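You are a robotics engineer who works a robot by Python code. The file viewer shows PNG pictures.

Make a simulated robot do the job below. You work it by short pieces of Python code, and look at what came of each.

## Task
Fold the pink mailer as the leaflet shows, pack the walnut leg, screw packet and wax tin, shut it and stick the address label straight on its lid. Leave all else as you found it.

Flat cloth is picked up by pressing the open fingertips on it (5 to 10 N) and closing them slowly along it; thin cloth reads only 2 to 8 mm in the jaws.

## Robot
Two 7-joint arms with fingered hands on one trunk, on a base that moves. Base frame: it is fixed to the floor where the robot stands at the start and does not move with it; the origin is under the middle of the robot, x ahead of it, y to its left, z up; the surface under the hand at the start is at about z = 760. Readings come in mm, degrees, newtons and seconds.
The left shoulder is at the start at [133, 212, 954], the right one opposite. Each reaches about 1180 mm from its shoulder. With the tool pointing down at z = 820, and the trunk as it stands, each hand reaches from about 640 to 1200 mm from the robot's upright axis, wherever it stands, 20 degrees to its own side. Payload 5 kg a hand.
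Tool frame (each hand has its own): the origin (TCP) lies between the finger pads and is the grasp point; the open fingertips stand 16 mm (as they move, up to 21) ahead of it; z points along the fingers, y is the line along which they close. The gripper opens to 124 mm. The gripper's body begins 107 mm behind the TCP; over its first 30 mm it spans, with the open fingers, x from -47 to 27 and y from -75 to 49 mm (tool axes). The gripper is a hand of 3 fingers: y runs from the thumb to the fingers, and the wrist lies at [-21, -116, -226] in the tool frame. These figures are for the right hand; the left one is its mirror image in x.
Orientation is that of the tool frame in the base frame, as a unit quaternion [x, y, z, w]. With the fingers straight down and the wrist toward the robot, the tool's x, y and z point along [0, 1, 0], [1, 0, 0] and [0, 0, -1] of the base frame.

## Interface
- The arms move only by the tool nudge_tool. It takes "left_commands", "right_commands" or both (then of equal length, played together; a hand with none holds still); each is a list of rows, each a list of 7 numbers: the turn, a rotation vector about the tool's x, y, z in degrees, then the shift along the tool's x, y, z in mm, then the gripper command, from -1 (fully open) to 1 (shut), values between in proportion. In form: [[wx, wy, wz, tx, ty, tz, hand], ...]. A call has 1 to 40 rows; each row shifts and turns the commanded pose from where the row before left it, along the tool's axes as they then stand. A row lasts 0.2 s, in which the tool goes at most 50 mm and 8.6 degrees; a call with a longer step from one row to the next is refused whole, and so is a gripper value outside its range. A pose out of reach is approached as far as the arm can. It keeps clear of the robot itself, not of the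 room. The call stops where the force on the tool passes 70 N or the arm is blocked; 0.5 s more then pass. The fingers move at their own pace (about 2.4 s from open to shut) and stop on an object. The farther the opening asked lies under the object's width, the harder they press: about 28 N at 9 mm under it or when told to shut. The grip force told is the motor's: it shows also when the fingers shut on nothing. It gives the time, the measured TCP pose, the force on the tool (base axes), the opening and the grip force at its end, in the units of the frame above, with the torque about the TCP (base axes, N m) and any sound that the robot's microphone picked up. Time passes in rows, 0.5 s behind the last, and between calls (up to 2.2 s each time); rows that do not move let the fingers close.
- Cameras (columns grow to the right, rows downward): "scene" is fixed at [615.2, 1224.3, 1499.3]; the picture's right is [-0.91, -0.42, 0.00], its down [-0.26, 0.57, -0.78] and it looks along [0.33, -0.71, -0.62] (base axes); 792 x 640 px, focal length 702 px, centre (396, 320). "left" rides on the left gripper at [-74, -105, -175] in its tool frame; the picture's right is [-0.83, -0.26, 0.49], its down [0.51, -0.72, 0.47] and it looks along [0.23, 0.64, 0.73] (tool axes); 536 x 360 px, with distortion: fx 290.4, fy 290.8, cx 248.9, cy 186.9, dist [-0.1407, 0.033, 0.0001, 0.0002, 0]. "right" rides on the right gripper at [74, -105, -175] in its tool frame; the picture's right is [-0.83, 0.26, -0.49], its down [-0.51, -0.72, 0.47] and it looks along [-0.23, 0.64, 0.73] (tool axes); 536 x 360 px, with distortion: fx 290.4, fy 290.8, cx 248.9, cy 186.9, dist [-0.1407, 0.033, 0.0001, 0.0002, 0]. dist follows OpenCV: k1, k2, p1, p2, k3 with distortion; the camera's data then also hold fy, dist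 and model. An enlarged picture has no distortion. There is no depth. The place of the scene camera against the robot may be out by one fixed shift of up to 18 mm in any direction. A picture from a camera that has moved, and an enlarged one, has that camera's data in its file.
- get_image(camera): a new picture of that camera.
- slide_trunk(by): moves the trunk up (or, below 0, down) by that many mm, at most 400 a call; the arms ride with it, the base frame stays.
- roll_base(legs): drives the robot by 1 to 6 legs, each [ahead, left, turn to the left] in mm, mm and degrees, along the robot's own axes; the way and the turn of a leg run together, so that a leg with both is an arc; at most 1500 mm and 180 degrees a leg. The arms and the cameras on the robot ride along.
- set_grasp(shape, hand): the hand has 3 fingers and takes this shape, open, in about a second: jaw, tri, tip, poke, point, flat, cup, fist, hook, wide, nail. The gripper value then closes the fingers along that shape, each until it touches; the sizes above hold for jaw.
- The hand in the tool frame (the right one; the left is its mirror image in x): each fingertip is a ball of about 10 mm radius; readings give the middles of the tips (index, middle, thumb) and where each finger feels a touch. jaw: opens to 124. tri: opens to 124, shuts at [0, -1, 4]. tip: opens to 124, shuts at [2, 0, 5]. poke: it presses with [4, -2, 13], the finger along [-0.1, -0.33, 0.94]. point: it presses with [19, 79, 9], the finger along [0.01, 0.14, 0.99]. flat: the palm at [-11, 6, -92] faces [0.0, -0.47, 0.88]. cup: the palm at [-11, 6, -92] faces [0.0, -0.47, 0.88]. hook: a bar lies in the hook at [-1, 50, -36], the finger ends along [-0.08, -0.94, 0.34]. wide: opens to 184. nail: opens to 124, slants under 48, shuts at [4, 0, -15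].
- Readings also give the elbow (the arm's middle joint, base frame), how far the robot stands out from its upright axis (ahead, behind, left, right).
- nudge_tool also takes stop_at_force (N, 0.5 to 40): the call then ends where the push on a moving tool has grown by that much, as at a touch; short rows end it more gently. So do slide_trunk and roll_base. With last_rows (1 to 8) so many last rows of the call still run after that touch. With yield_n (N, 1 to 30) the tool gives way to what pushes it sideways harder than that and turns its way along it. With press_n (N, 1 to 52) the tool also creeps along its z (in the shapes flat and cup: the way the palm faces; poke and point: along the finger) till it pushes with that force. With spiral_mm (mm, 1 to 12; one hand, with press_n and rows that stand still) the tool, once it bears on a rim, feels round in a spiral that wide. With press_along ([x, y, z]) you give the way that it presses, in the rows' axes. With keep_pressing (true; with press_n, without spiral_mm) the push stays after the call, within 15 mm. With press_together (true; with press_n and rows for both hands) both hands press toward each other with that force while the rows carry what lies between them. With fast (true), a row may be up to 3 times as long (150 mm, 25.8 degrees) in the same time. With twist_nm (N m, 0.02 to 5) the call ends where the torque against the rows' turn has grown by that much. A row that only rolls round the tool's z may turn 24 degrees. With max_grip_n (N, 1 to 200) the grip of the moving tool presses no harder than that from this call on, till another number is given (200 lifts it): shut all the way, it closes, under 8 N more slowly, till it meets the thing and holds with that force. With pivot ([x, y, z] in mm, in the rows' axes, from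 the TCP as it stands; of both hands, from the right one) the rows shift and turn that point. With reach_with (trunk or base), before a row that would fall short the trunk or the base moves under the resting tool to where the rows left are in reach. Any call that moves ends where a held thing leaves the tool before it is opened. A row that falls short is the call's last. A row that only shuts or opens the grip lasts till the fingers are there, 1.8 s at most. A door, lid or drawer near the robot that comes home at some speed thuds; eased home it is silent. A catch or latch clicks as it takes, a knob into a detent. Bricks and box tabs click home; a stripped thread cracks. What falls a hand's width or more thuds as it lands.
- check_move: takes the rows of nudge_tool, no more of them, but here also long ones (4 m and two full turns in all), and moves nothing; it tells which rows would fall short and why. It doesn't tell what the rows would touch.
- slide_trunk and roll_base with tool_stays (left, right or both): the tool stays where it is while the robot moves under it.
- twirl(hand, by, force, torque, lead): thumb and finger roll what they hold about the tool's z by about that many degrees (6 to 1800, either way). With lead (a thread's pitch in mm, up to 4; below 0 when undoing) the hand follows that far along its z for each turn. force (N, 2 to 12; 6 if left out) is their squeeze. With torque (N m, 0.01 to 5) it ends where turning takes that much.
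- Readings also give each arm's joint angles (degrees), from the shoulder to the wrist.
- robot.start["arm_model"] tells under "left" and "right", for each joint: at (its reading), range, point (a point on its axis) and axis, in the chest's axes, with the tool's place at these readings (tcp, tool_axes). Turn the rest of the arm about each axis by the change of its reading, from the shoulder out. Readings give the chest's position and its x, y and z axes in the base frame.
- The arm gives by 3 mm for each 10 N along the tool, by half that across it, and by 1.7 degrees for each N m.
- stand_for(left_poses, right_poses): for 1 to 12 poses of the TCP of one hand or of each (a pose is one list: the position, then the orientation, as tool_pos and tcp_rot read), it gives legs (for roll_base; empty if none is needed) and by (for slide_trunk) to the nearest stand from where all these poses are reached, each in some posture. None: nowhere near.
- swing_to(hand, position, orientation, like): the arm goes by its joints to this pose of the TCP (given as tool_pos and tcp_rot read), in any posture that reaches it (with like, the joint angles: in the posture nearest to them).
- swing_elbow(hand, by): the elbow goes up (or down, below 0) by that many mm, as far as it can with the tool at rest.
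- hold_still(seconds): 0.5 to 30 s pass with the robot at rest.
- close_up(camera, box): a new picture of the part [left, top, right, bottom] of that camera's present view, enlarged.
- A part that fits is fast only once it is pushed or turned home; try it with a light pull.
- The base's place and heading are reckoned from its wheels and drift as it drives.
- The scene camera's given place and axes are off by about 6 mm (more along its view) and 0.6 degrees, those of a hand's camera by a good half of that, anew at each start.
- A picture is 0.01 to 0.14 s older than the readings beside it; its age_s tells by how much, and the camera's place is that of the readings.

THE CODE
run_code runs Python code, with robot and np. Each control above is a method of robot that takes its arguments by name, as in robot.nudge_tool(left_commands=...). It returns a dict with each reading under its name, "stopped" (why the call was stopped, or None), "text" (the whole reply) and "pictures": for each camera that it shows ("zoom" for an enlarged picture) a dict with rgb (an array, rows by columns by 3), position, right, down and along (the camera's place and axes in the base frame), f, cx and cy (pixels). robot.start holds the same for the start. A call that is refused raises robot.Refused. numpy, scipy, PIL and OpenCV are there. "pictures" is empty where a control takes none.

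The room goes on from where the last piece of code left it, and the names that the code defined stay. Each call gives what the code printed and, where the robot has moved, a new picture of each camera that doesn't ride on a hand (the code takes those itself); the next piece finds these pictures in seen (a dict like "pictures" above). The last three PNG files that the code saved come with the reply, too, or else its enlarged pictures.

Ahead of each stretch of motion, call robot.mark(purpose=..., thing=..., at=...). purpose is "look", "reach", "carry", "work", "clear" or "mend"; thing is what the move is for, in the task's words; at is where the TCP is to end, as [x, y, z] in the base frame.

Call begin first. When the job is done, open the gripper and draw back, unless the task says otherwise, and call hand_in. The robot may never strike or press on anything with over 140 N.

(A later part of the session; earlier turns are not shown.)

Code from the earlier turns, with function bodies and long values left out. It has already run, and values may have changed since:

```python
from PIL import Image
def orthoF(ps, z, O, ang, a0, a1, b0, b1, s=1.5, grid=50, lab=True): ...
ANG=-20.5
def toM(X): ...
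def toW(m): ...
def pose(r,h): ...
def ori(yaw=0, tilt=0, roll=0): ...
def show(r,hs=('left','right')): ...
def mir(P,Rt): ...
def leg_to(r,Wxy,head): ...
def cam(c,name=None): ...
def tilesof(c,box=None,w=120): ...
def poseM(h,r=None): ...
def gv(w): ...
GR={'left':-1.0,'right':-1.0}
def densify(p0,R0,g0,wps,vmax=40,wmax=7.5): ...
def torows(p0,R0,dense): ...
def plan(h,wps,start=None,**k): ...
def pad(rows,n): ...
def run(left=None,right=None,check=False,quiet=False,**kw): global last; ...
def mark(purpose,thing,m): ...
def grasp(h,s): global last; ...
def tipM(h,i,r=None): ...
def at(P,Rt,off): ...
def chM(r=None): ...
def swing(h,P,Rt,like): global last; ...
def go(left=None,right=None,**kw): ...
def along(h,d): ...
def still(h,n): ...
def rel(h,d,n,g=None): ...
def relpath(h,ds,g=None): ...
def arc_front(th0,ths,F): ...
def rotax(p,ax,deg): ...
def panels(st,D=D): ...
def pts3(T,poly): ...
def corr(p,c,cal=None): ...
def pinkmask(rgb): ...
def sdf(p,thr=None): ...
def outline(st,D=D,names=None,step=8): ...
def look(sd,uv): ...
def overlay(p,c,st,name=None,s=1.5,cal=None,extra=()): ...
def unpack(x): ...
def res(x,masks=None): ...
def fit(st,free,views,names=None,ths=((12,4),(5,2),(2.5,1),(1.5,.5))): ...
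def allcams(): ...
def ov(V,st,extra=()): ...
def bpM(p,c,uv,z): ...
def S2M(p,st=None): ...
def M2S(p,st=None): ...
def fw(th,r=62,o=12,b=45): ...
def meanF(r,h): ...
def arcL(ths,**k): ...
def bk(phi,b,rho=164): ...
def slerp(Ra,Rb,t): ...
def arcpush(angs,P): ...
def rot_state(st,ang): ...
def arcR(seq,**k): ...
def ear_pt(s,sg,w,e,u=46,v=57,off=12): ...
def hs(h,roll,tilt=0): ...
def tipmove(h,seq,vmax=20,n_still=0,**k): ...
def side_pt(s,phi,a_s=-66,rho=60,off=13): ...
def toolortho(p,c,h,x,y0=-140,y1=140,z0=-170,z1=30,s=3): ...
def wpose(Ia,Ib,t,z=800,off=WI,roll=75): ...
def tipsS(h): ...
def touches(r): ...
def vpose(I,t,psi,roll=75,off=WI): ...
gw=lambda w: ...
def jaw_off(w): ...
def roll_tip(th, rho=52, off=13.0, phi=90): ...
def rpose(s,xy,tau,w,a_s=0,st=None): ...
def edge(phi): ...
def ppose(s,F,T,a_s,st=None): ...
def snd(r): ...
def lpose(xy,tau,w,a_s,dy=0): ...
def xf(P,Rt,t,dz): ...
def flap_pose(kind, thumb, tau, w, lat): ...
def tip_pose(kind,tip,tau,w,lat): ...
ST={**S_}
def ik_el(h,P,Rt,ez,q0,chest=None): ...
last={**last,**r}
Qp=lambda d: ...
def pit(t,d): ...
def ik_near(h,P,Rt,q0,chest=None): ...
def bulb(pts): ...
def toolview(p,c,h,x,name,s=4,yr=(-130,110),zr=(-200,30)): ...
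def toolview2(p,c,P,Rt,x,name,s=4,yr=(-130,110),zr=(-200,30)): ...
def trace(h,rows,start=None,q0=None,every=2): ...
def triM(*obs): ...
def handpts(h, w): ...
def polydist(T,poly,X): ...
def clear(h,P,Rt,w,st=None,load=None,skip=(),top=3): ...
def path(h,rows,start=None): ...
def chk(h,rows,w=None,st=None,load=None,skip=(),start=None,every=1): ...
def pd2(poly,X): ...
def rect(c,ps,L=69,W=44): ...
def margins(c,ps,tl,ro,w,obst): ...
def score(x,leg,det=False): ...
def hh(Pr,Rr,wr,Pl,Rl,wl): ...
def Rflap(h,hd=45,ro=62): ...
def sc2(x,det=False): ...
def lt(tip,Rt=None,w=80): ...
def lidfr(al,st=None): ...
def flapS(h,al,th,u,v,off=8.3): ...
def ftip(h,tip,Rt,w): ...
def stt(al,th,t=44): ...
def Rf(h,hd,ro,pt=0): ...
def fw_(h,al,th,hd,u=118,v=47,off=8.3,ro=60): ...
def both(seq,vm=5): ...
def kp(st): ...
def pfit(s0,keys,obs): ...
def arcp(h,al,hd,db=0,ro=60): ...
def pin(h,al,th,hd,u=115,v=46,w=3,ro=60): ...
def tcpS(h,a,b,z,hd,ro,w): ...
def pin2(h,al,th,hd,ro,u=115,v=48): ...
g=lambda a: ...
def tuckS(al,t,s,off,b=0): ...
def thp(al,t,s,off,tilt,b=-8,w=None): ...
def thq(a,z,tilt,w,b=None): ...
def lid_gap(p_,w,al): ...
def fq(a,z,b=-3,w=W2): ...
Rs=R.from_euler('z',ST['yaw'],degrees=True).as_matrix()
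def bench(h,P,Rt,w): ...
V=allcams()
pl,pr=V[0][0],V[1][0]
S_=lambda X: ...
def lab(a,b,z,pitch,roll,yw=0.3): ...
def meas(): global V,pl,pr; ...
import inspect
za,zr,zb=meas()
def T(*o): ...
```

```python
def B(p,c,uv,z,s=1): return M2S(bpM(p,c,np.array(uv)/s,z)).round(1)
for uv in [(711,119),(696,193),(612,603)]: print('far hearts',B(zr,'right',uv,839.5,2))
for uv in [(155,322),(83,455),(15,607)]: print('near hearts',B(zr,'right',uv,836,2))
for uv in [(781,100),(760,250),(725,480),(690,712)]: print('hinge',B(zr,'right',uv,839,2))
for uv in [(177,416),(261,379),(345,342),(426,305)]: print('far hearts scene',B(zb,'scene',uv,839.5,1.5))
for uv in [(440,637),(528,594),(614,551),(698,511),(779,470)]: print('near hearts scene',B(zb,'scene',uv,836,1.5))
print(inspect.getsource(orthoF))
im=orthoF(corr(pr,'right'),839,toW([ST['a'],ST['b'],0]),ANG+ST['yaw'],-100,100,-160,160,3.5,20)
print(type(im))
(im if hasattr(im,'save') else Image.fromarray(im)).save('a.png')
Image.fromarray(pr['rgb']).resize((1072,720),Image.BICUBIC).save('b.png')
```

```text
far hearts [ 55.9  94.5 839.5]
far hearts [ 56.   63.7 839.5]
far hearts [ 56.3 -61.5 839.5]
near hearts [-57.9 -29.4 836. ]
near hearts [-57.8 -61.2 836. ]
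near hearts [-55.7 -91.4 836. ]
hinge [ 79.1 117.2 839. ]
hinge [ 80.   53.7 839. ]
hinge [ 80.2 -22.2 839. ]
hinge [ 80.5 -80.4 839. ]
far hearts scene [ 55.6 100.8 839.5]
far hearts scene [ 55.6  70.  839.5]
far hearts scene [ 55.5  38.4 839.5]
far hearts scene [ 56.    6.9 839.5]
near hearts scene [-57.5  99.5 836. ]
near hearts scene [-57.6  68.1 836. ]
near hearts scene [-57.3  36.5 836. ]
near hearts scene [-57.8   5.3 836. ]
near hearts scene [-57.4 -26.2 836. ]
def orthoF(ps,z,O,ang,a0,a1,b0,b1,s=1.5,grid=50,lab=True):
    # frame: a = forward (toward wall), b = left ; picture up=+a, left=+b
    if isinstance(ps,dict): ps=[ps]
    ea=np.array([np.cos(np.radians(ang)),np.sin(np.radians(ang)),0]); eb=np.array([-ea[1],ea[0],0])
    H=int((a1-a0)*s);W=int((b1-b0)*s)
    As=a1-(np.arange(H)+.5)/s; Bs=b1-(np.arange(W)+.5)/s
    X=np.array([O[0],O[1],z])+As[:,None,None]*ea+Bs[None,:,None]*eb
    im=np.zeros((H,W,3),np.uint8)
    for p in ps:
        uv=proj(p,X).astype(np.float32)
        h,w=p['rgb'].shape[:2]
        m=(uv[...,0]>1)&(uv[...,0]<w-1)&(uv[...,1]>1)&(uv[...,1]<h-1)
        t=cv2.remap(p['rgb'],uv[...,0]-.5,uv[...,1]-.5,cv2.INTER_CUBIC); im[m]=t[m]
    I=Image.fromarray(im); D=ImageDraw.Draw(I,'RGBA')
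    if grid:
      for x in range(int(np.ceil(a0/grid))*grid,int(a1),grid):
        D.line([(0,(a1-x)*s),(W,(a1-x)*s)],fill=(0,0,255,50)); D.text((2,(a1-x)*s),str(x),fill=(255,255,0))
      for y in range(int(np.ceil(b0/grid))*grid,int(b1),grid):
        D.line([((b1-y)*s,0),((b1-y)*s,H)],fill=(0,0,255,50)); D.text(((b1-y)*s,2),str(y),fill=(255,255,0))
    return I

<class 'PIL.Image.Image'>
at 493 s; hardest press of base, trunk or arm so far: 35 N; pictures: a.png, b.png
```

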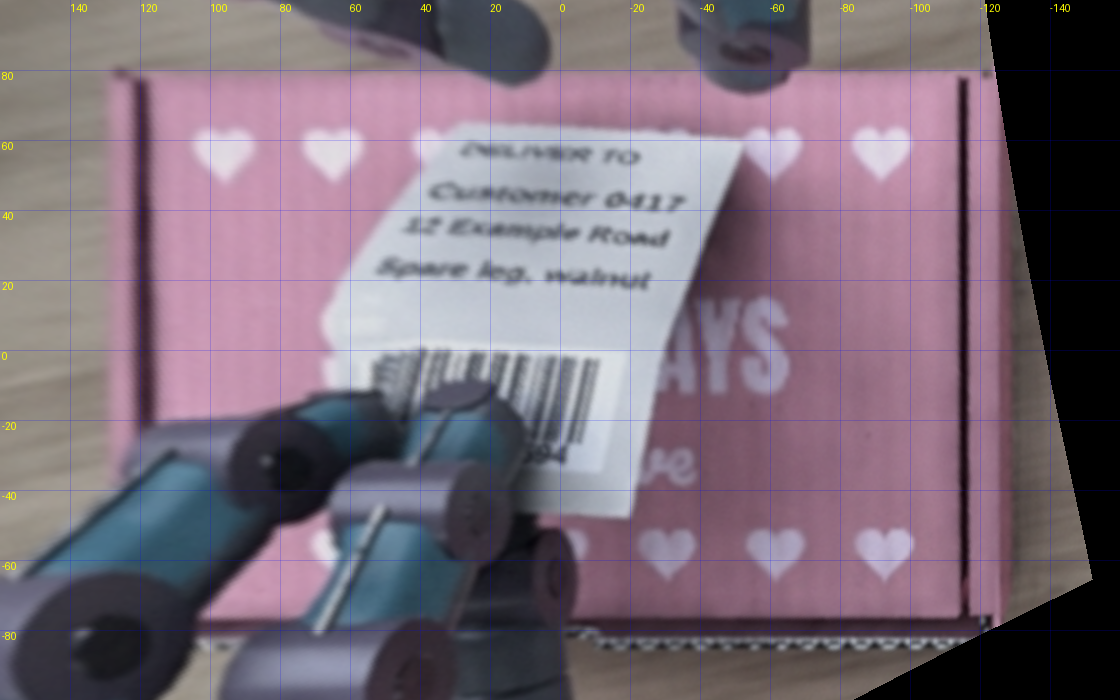

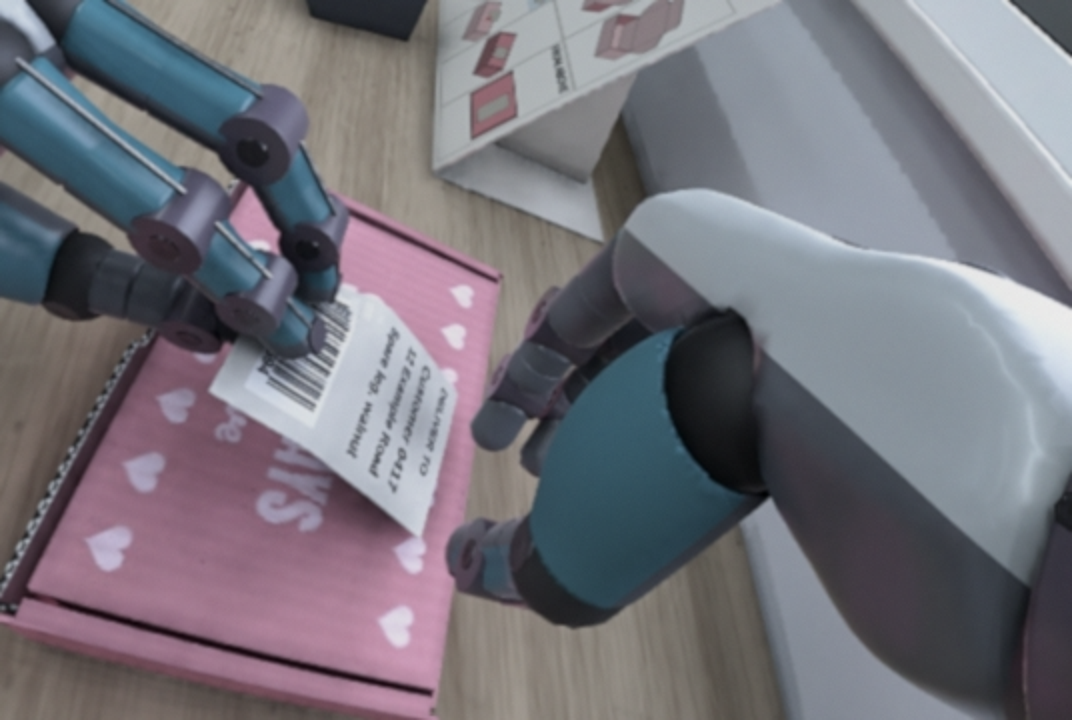

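```python
z=robot.close_up(camera='right',box=[200,0,380,120])['pictures']['zoom']; Image.fromarray(z['rgb']).resize((1072,720),Image.BICUBIC).save('a.png')
Image.fromarray(V[2][0]['rgb']).save('b.png')
import glob; print(sorted(glob.glob('*.png')))
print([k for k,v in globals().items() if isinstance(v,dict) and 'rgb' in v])
```

```text
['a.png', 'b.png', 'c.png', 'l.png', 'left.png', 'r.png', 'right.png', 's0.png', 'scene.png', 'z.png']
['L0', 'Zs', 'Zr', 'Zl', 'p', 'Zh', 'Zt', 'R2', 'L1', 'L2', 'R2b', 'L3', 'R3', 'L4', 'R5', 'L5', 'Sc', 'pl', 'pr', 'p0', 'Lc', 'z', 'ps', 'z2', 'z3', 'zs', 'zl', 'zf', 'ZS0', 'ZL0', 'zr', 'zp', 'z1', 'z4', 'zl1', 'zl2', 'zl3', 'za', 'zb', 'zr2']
at 493 s; hardest press of base, trunk or arm so far: 35 N; pictures: a.png, b.png
```

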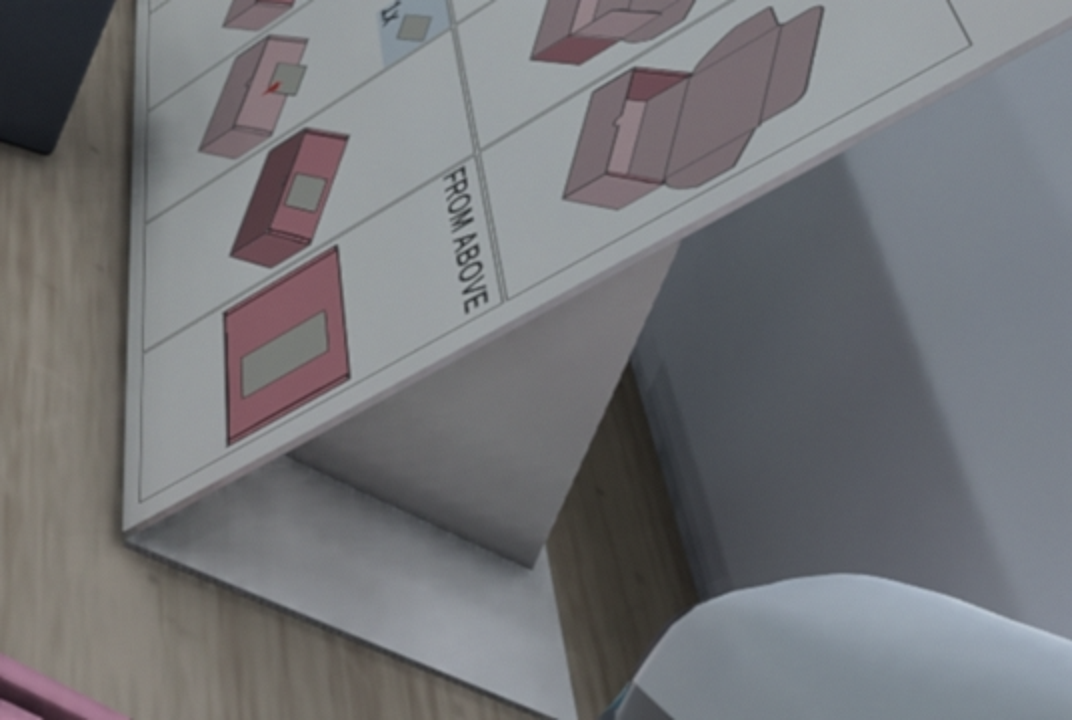

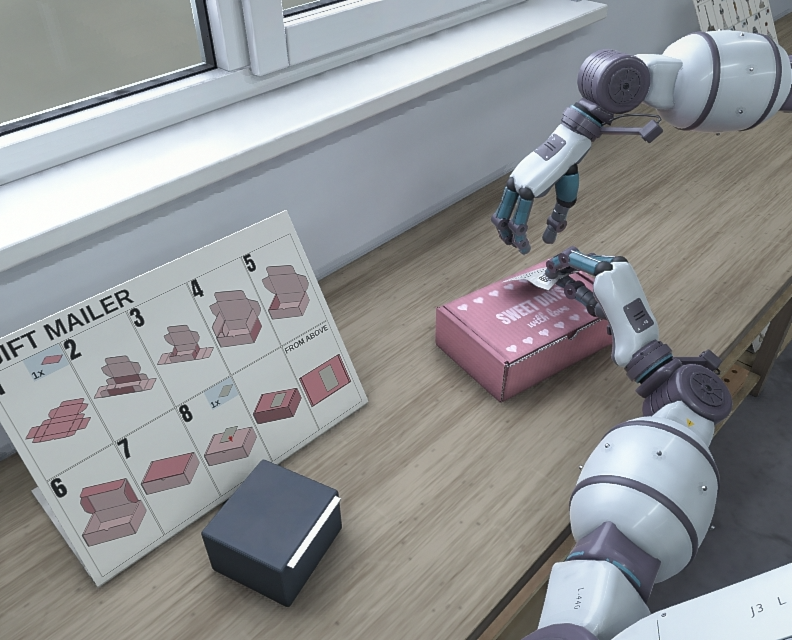

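```python
z=robot.close_up(camera='scene',box=[240,320,380,433])['pictures']['zoom']; Image.fromarray(z['rgb']).resize((1188,960),Image.BICUBIC).save('a.png')
```

```text
at 493 s; hardest press of base, trunk or arm so far: 35 N; pictures: a.png
```

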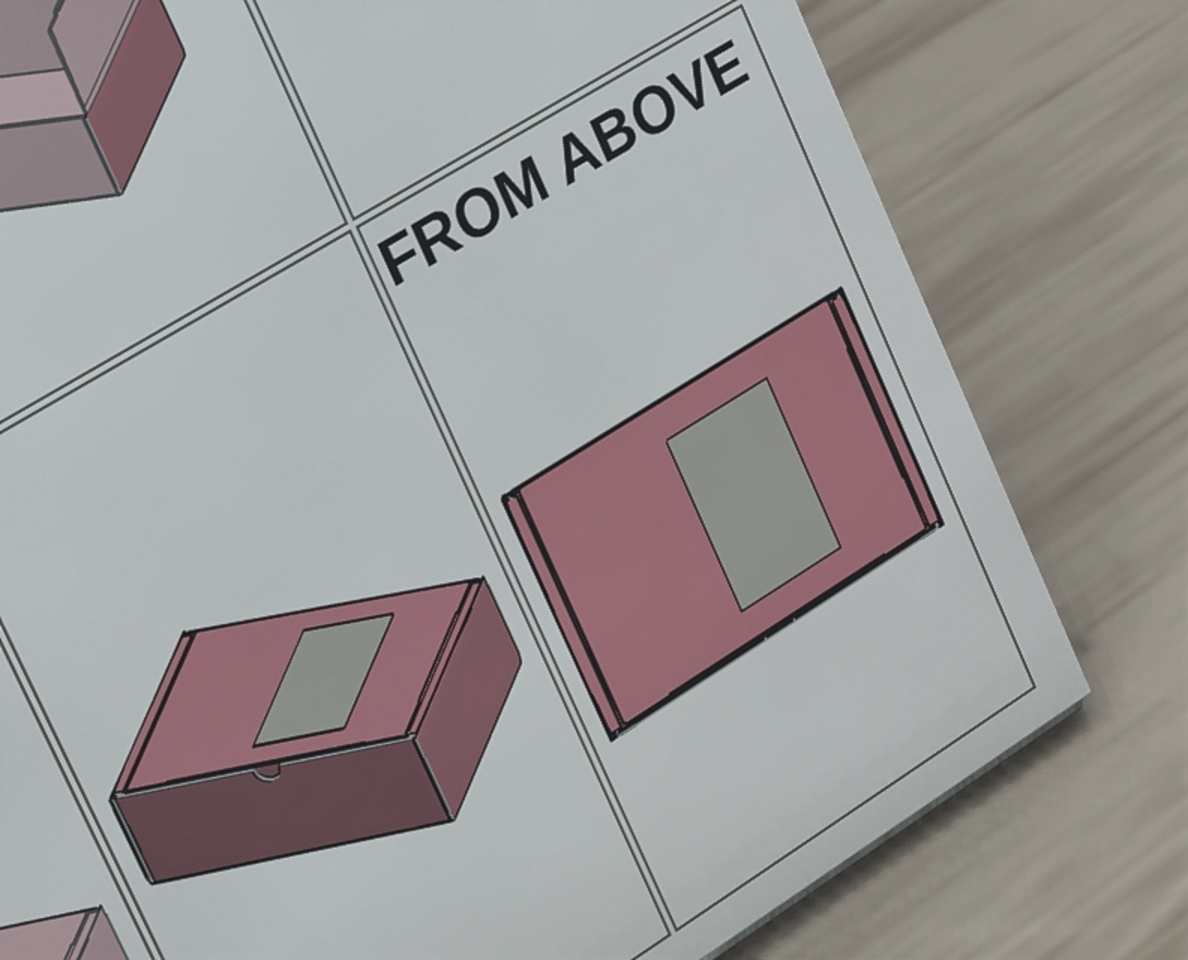

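```python
wp=lab(-30.3,-20.1,897.5,15.5,-5.5,yw=2.3)
print(bench('left',wp[0],wp[1],0),hh(*poseM('right'),30,wp[0],wp[1],0))
rows=plan('left',[(*wp,12)])
mark('carry','address label',wp[0])
r=go(left=rows+still('left',1)); print(snd(r))
za,zr,zb=meas()
```

```text
((36, 'wrist'), (401, 'flange')) (65, 'indextip', 'indextip')
t 494.0 stopped: None
left M [  9.6 -21.5 899.3] y [0.27 0.05 0.96] z [ 0.95 -0.18 -0.26] F [ 0.6  0.6 -0.1] w 0.3 gf 9.0 q [71, 37, -80, 121, -68, -74, 101]
  | left_touch: [[-8.2, -0.8, 5.0], [12.8, 0.3, 3.0], [-1.0, -1.0, 3.8]]
  | left joints allow a turn about the tool's z of: [290.0, -170.0]
  | hardest press of base, trunk or arm so far: 35 N
  | stops so far: 2
[]
at 494 s; hardest press of base, trunk or arm so far: 35 N; pictures: scene, a.png, b.png, c.png
```

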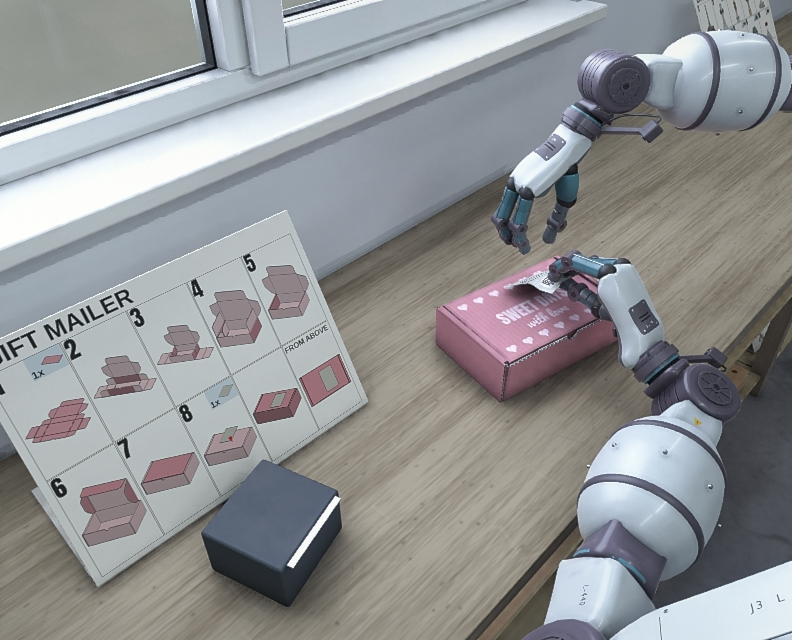

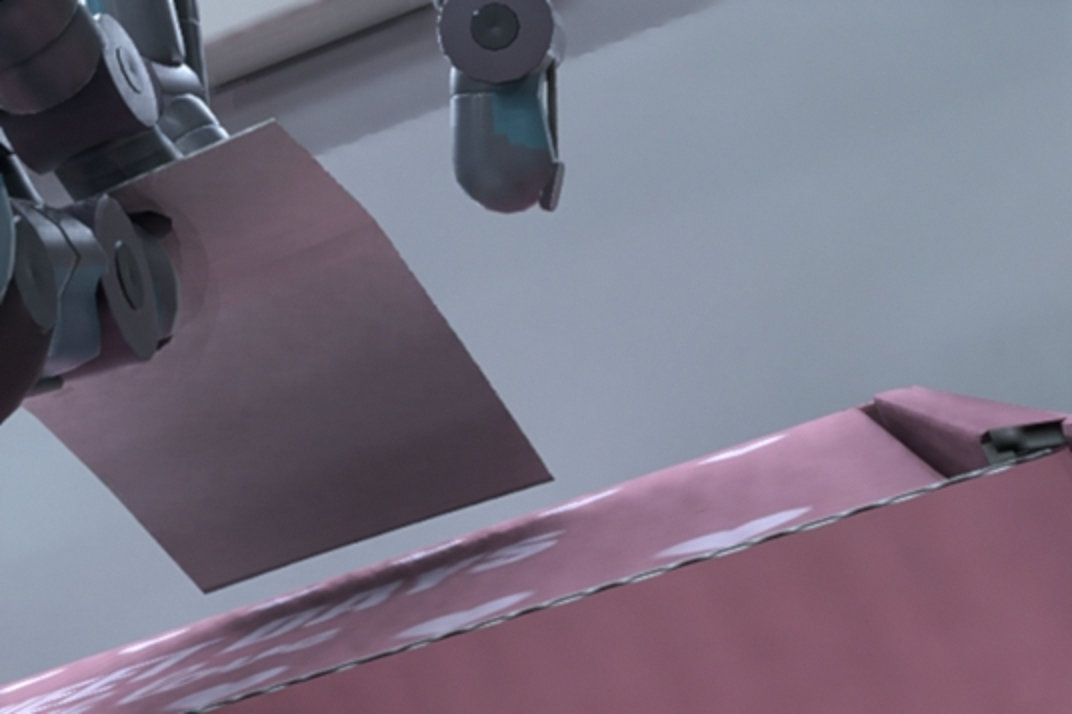

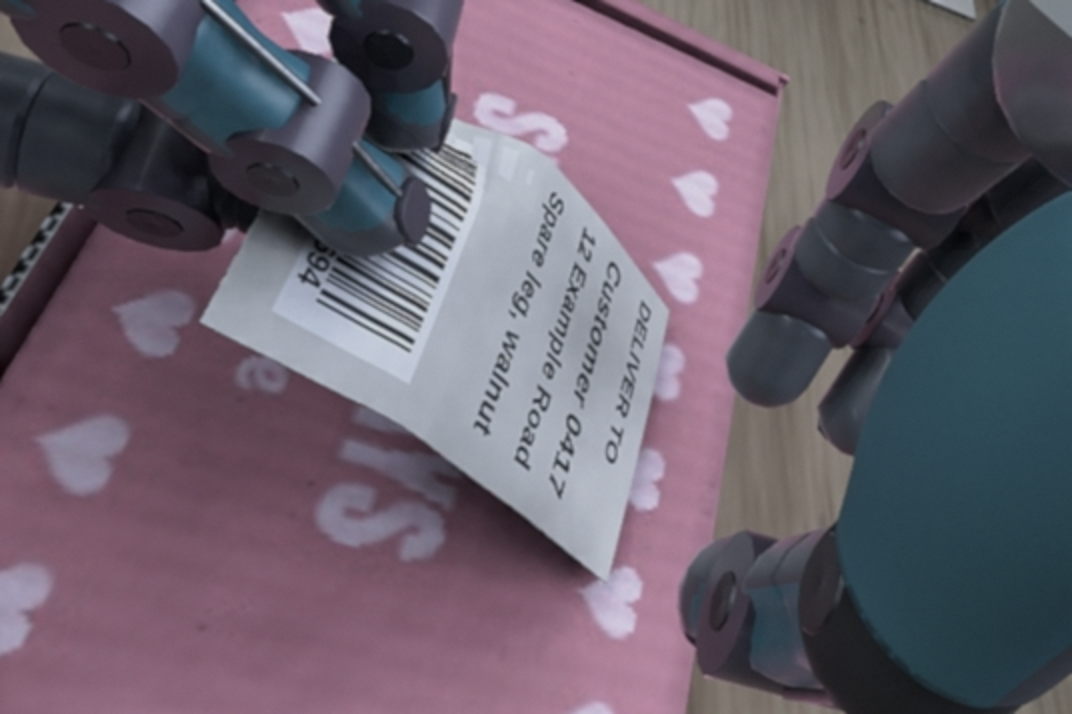

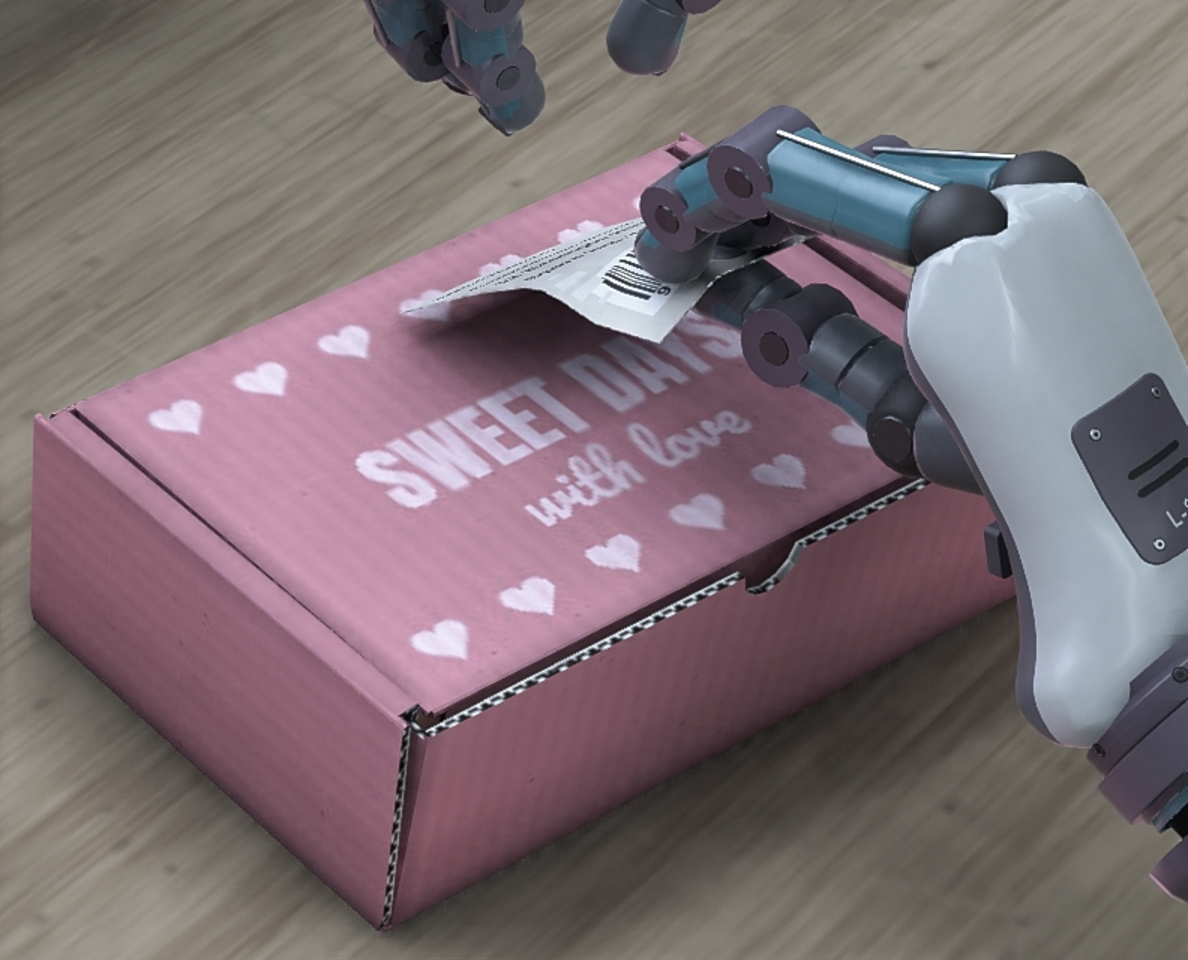

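```python
print('FL',T((zr,'right',(670,311),2),(za,'left',(204,593),2),(zb,'scene',(401,313),1.5)))
print('FL',T((zr,'right',(670,311),2),(za,'left',(204,593),2)))
print('FR',T((zr,'right',(607,581),2),(za,'left',(554,481),2)))
print('NR',T((zr,'right',(201,320),2),(za,'left',(273,119),2)))
print(tipsS('left'))
orthoF(corr(pr,'right'),840,toW([ST['a'],ST['b'],0]),ANG+ST['yaw'],-100,100,-160,160,3.5,20).save('a.png')
```

```text
FL (array([ 54.9,  18.2, 841.4]), [0.7, 0.8, 0.6])
FL (array([ 55.4,  18.8, 840.9]), [0.6, 0.6])
FR (array([ 54. , -57.9, 840. ]), [0.7, 0.7])
NR (array([-43.2, -56.6, 900.2]), [0.7, 0.7])
[[-28.0, -30.0, 904.9], [-28.7, -4.9, 905.6], [-33.5, -22.1, 889.6]]
at 494 s; hardest press of base, trunk or arm so far: 35 N; pictures: a.png
```

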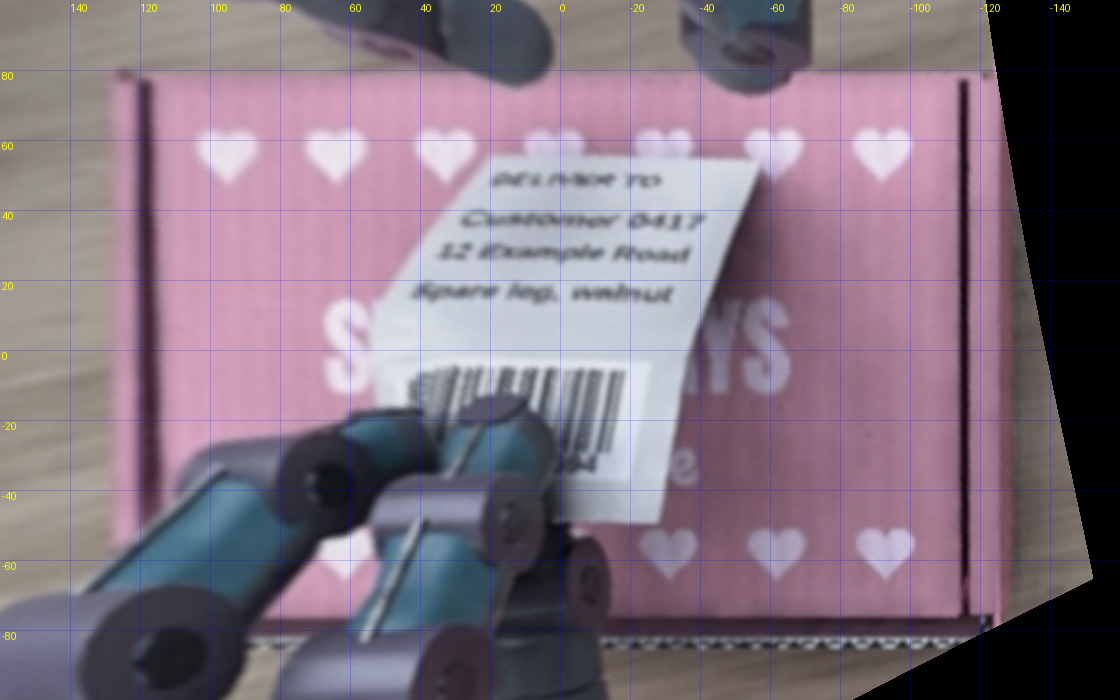

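```python
P,Rt=poseM('left'); print(M2S(P+Rt@np.array([0,-1,4])))
W=[lab(-28,-20.3,892,16,-5.3,yw=3.0),lab(-33,-20.3,883,18,-4.5,yw=2.9),lab(-38,-20.3,875,20.5,-3.5,yw=2.8),lab(-41,-20.3,869,22.5,-3,yw=2.7)]
for w_ in W: print(bench('left',w_[0],w_[1],0),clear('left',w_[0],w_[1],0))
rows=plan('left',[(*w_,20) for w_ in W]); print(len(rows)); chk('left',rows,w=0.01)
A,nm=handpts('left',0); print(nm); print(A.round())
```

```text
[-30.88765866 -21.20473588 897.29225771]
((33, 'wrist'), (403, 'flange')) [(24, 'f', 'thumb2'), (29, 'lid', 'thumb2'), (29, 't', 'thumb2')]
((36, 'wrist'), (402, 'flange')) [(17, 'f', 'thumb2'), (22, 'lid', 'thumb2'), (22, 't', 'thumb2')]
((42, 'wrist'), (402, 'flange')) [(12, 'f', 'thumb2'), (16, 'lid', 'thumb2'), (17, 't', 'thumb2')]
((46, 'wrist'), (402, 'flange')) [(8, 'f', 'thumb2'), (12, 'lid', 'thumb2'), (12, 't', 'thumb2')]
4
0 [-32. -20. 894.] [(24, 'f', 'thumb2'), (29, 'lid', 'thumb2'), (29, 't', 'thumb2')] bulb 113 
1 [-36. -20. 885.] [(17, 'f', 'thumb2'), (22, 'lid', 'thumb2'), (22, 't', 'thumb2')] bulb 117 
2 [-41. -20. 877.] [(12, 'f', 'thumb2'), (16, 'lid', 'thumb2'), (17, 't', 'thumb2')] bulb 121 
3 [-44. -20. 871.] [(8, 'f', 'thumb2'), (12, 'lid', 'thumb2'), (12, 't', 'thumb2')] bulb 125 
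['index1', 'index1', 'index1', 'index1', 'index1', 'index2', 'index2', 'index2', 'index2', 'indextip', 'indextip', 'indextip', 'middle1', 'middle1', 'middle1', 'middle1', 'middle1', 'middle2', 'middle2', 'middle2', 'middle2', 'middletip', 'middletip', 'middletip', 'thumb1', 'thumb1', 'thumb1', 'thumb1', 'thumb2', 'thumb2', 'thumb2', 'thumb2', 'thumbtip', 'thumbtip', 'thumbtip', 'palm', 'palm', 'palm', 'palm', 'palm', 'palm', 'palm', 'palm', 'palm', 'palm', 'palm', 'palm', 'palm', 'palm', 'flange', 'wrist', 'cam', 'camarm']
[[  -9.   35. -100.   13.]
 [  -9.   37.  -85.   12.]
 [  -9.   39.  -71.   12.]
 [  -9.   41.  -56.   12.]
 [  -9.   43.  -42.   11.]
 [  -9.   43.  -42.   11.]
 [  -9.   37.  -31.   11.]
 [  -9.   32.  -21.   11.]
 [  -9.   26.  -11.   10.]
 [  -9.   26.  -11.   10.]
 [  -9.   18.   -3.   10.]
 [  -9.   10.    5.   10.]
 [  16.   35. -100.   13.]
 [  16.   37.  -85.   12.]
 [  16.   39.  -71.   12.]
 [  16.   41.  -56.   12.]
 [  16.   43.  -42.   11.]
 [  16.   43.  -42.   11.]
 [  16.   37.  -31.   11.]
 [  16.   32.  -21.   11.]
 [  16.   26.  -11.   10.]
 [  16.   26.  -11.   10.]
 [  16.   18.   -3.   10.]
 [  16.   10.    5.   10.]
 [  -3.  -30. -108.   22.]
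 [  -3.  -33.  -95.   20.]
 [  -2.  -35.  -81.   18.]
 [  -2.  -38.  -68.   16.]
 [  -2.  -38.  -68.   15.]
 [  -1.  -33.  -53.   14.]
 [  -1.  -28.  -39.   13.]
 [  -0.  -24.  -24.   12.]
 [  -0.  -24.  -24.   12.]
 [  -0.  -16.  -10.   11.]
 [  -0.  -10.    3.   10.]
 [  22.   32. -108.   17.]
 [  23.   17. -115.   18.]
 [  25.    1. -121.   19.]
 [  26.  -14. -128.   20.]
 [  27.  -29. -135.   20.]
 [  29.  -45. -141.   21.]
 [  30.  -60. -148.   22.]
 [ -12.   32. -108.   17.]
 [ -11.   17. -115.   18.]
 [  -9.    1. -121.   19.]
 [  -8.  -14. -128.   20.]
 [  -7.  -29. -135.   20.]
 [  -5.  -45. -141.   21.]
 [  -4.  -60. -148.   22.]
 [  21.  -85. -165.   40.]
 [  21. -116. -226.   60.]
 [ -74. -105. -175.   24.]
 [ -40. -100. -180.   14.]]
at 494 s; hardest press of base, trunk or arm so far: 35 N; pictures: none, as the robot has not moved
```

```python
W=[lab(-28,-20.3,892,16,-5.3,yw=3.0),lab(-32.5,-20.3,883,18,-4.5,yw=2.9),lab(-37,-20.3,876,20,-3.5,yw=2.8),lab(-40,-20.3,871,21.5,-3,yw=2.7)]
rows=plan('left',[(*w_,4) for w_ in W]); print(len(rows))
mark('carry','address label',W[-1][0])
r=go(left=rows+still('left',1)); print(snd(r))
za,zr,zb=meas()
P,Rt=poseM('left'); print(M2S(P+Rt@np.array([0,-1,4])))
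```

```text
10
t 496.5 stopped: None
left M [  1.2 -18.2 872.2] y [ 0.38 -0.    0.93] z [ 0.92 -0.15 -0.37] F [-0.  -0.4 -0.2] w 0.3 gf 8.7 q [70, 38, -80, 123, -62, -73, 96]
  | left_touch: [[-7.8, -1.0, 3.3], [12.9, 1.0, 3.0], [-0.7, -1.0, 3.3]]
  | left joints allow a turn about the tool's z of: [300.0, -170.0]
  | hardest press of base, trunk or arm so far: 35 N
  | stops so far: 2
[]
[-40.08895224 -19.59003946 869.78380289]
at 497 s; hardest press of base, trunk or arm so far: 35 N; pictures: scene, a.png, b.png, c.png
```

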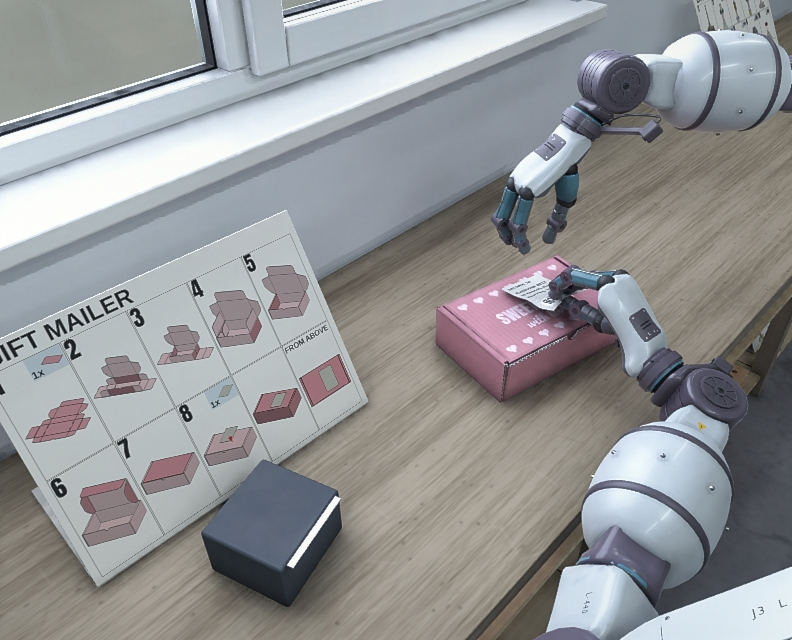

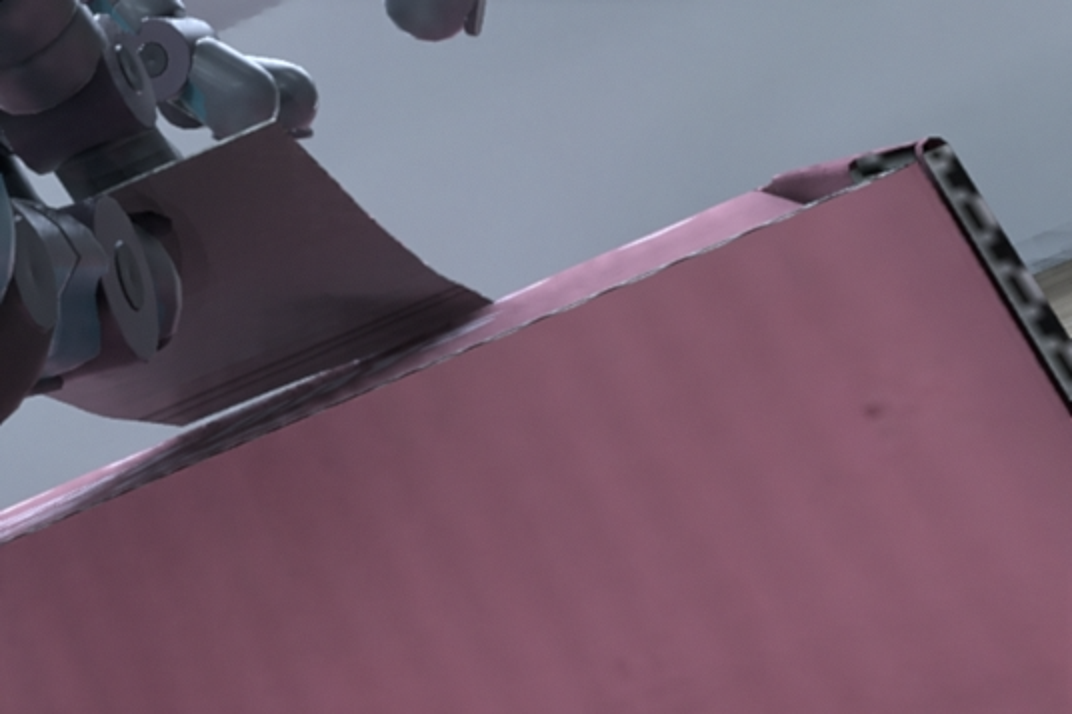

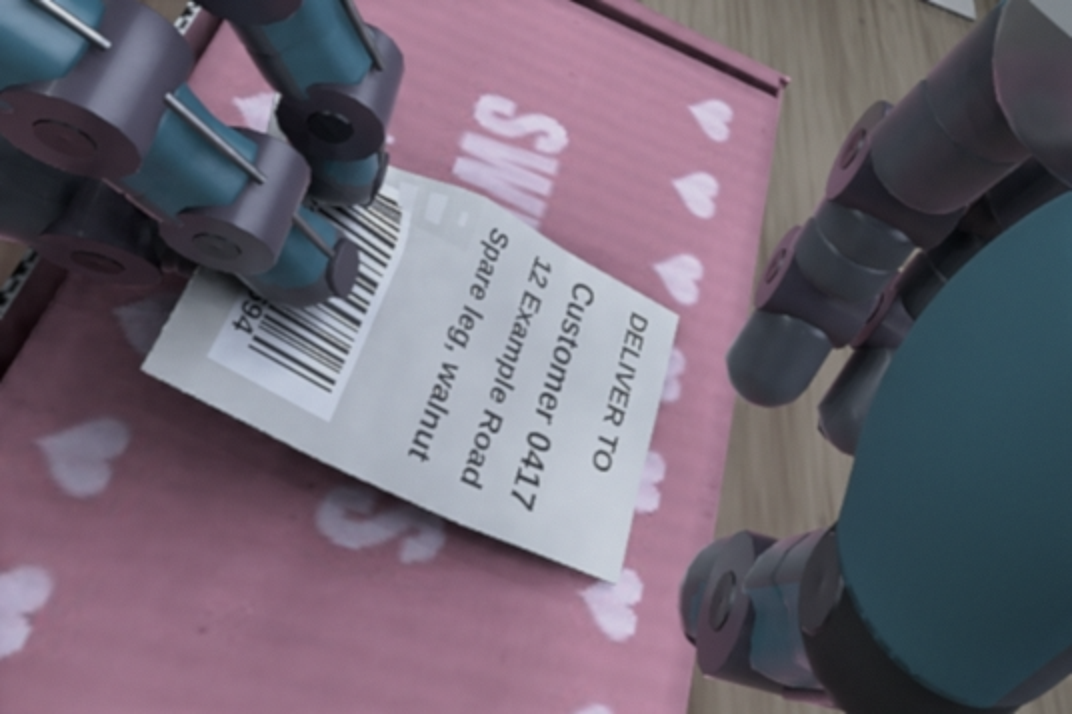

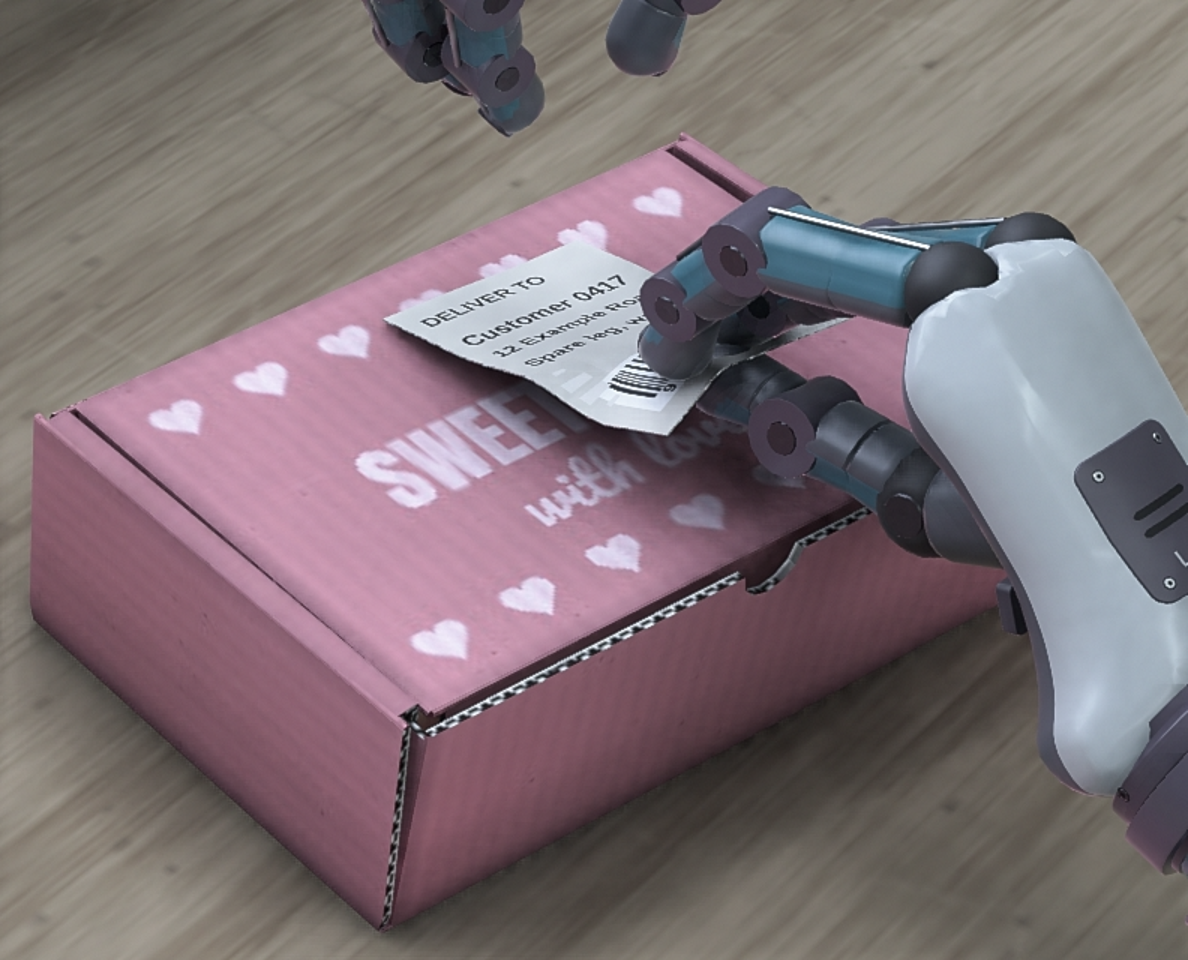

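```python
print('FL',T((zr,'right',(680,317),2),(zb,'scene',(384,319),1.5)))
print('FR',T((zr,'right',(617,584),2),(zb,'scene',(578,240),1.5)))
print('NR',T((zr,'right',(140,369),2),(za,'left',(274,119),2)))
print(B(zr,'right',(680,317),840,2),B(zr,'right',(617,584),840,2))
orthoF(corr(pr,'right'),840,toW([ST['a'],ST['b'],0]),ANG+ST['yaw'],-100,100,-160,160,3.5,20).save('a.png')
print(last['right_joint angles'])
```

```text
FL (array([ 59. ,  20.6, 838.4]), [0.2, 0.2])
FR (array([ 57.6, -55.8, 836.8]), [0.2, 0.2])
NR (array([-51.3, -56.3, 873. ]), [0.7, 0.7])
[ 58.6  19.7 840. ] [ 56.4 -57.  840. ]
[109.5, 41.9, -78.0, 95.6, 92.4, -59.3, -18.6]
at 497 s; hardest press of base, trunk or arm so far: 35 N; pictures: a.png
```

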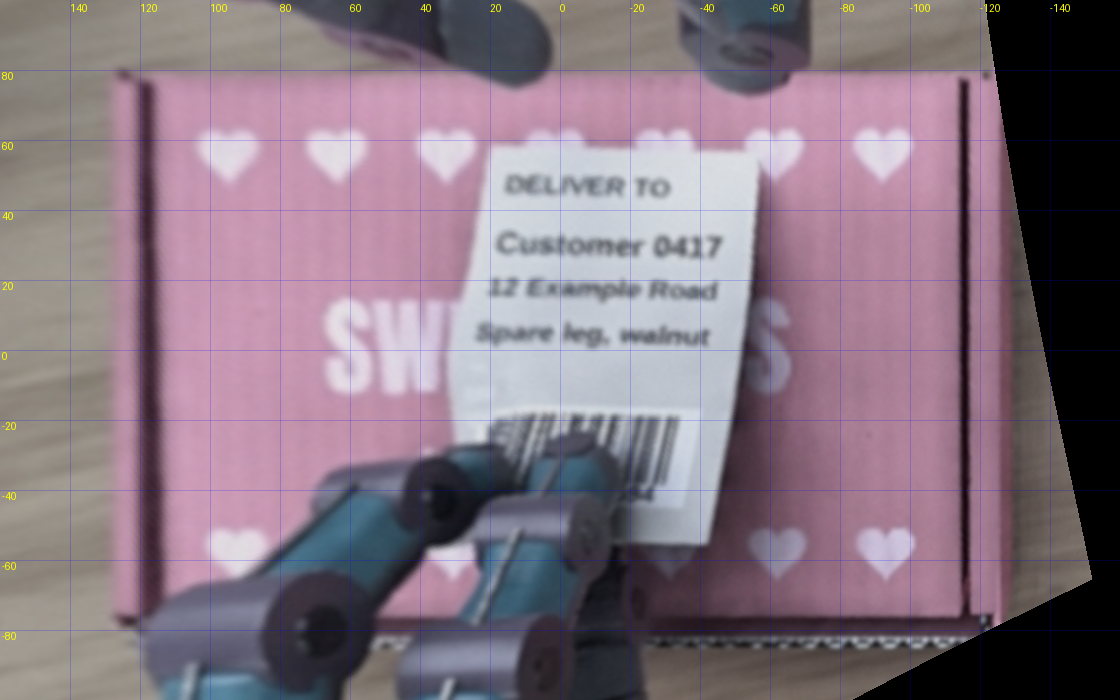

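```python
def wipepose(a,b,z,w=18,hd=76.5,tilt=3.0,roll=-3):
    # (a,b,z): midpoint between index and thumb tip centres, in S
    Rt=ori(ST['yaw']+hd,tilt,roll); return (at(S2M([a,b,z]),Rt,(4.5,0,4)),Rt,gv(w))
w1=wipepose(53,-18.3,858)
print(hh(w1[0],w1[1],18,*poseM('left'),0), hh(wipepose(53,-18.3,848)[0],w1[1],18,*poseM('left'),0))
rows=plan('right',[(*wipepose(56,-24,880),25),(*w1,12)]); print(len(rows))
mark('reach','address label',wipepose(53,-18.3,848)[0])
r=go(right=rows+still('right',1)); print(snd(r)); print(tipsS('right'))
```

```text
(64, 'thumb2', 'indextip') (63, 'thumb2', 'indextip')
4
t 498.2 stopped: None
right M [ 99.2 -35.8 861.9] y [0.41 0.91 0.06] z [ 0.07  0.03 -1.  ] F [ 0.2 -1.3  0.2] w 29.4 gf 0.1 q [107, 41, -80, 98, 84, -52, -12]
  | left_touch: [[-7.6, -1.4, 3.6], [12.9, 0.3, 3.5], [-0.8, -1.5, 4.0]]
  | right joints allow a turn about the tool's z of: [170.0, -160.0]
  | hardest press of base, trunk or arm so far: 35 N
  | stops so far: 2
[]
[[53.8, 7.9, 857.6], [76.9, 2.3, 859.1], [51.3, -41.6, 857.7]]
at 498 s; hardest press of base, trunk or arm so far: 35 N; pictures: scene
```

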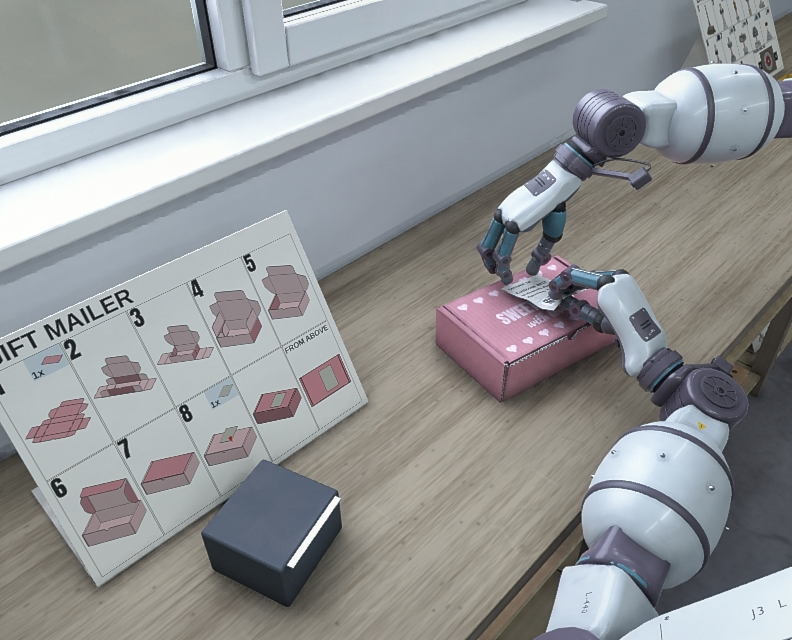

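```python
print(GR, gv(18))
mark('work','address label',wipepose(53,-18.3,848)[0])
d=Rs@np.array([0.3,-1.2,-14.])
r=run(right=still('right',1)+rel('right',d,7),stop_at_force=3); print(snd(r)); print(tipsS('right'),touches(r))
```

```text
{'left': 1.0, 'right': 0.5161290322580645} 0.7096774193548387
t 499.9 stopped: stopped in row 6 (right hand): the force on the tool changed by as much as was asked; the commanded pose now lies on the row's line, as far along as the tool got
right M [100.2 -37.6 856.9] y [0.41 0.91 0.05] z [ 0.07  0.03 -1.  ] F [ 0.8 -0.4  0.9] w 29.7 gf 0.1 q [106, 41, -80, 98, 83, -51, -12]
  | left_touch: [[-7.5, -1.9, 3.9], [12.3, -0.1, 3.2], [-0.8, -1.1, 4.4]]
  | right_touch: [-, -, [4.9, -30.5, 16.6]]
  | right joints allow a turn about the tool's z of: [170.0, -160.0]
  | hardest press of base, trunk or arm so far: 35 N
  | stops so far: 2
  | stopped in row 6 (right hand): the force on the tool changed by as much as was asked; the commanded pose now lies on the row's line, as far along as the tool got
[]
[[55.1, 6.4, 852.6], [78.3, 0.7, 854.0], [52.2, -44.4, 851.1]] ['left_touch: [[-7.5, -1.9, 3.9], [12.3, -0.1, 3.2], [-0.8, -1.1, 4.4]]', 'right_touch: [-, -, [4.9, -30.5, 16.6]]']
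at 500 s; hardest press of base, trunk or arm so far: 35 N; pictures: scene
```

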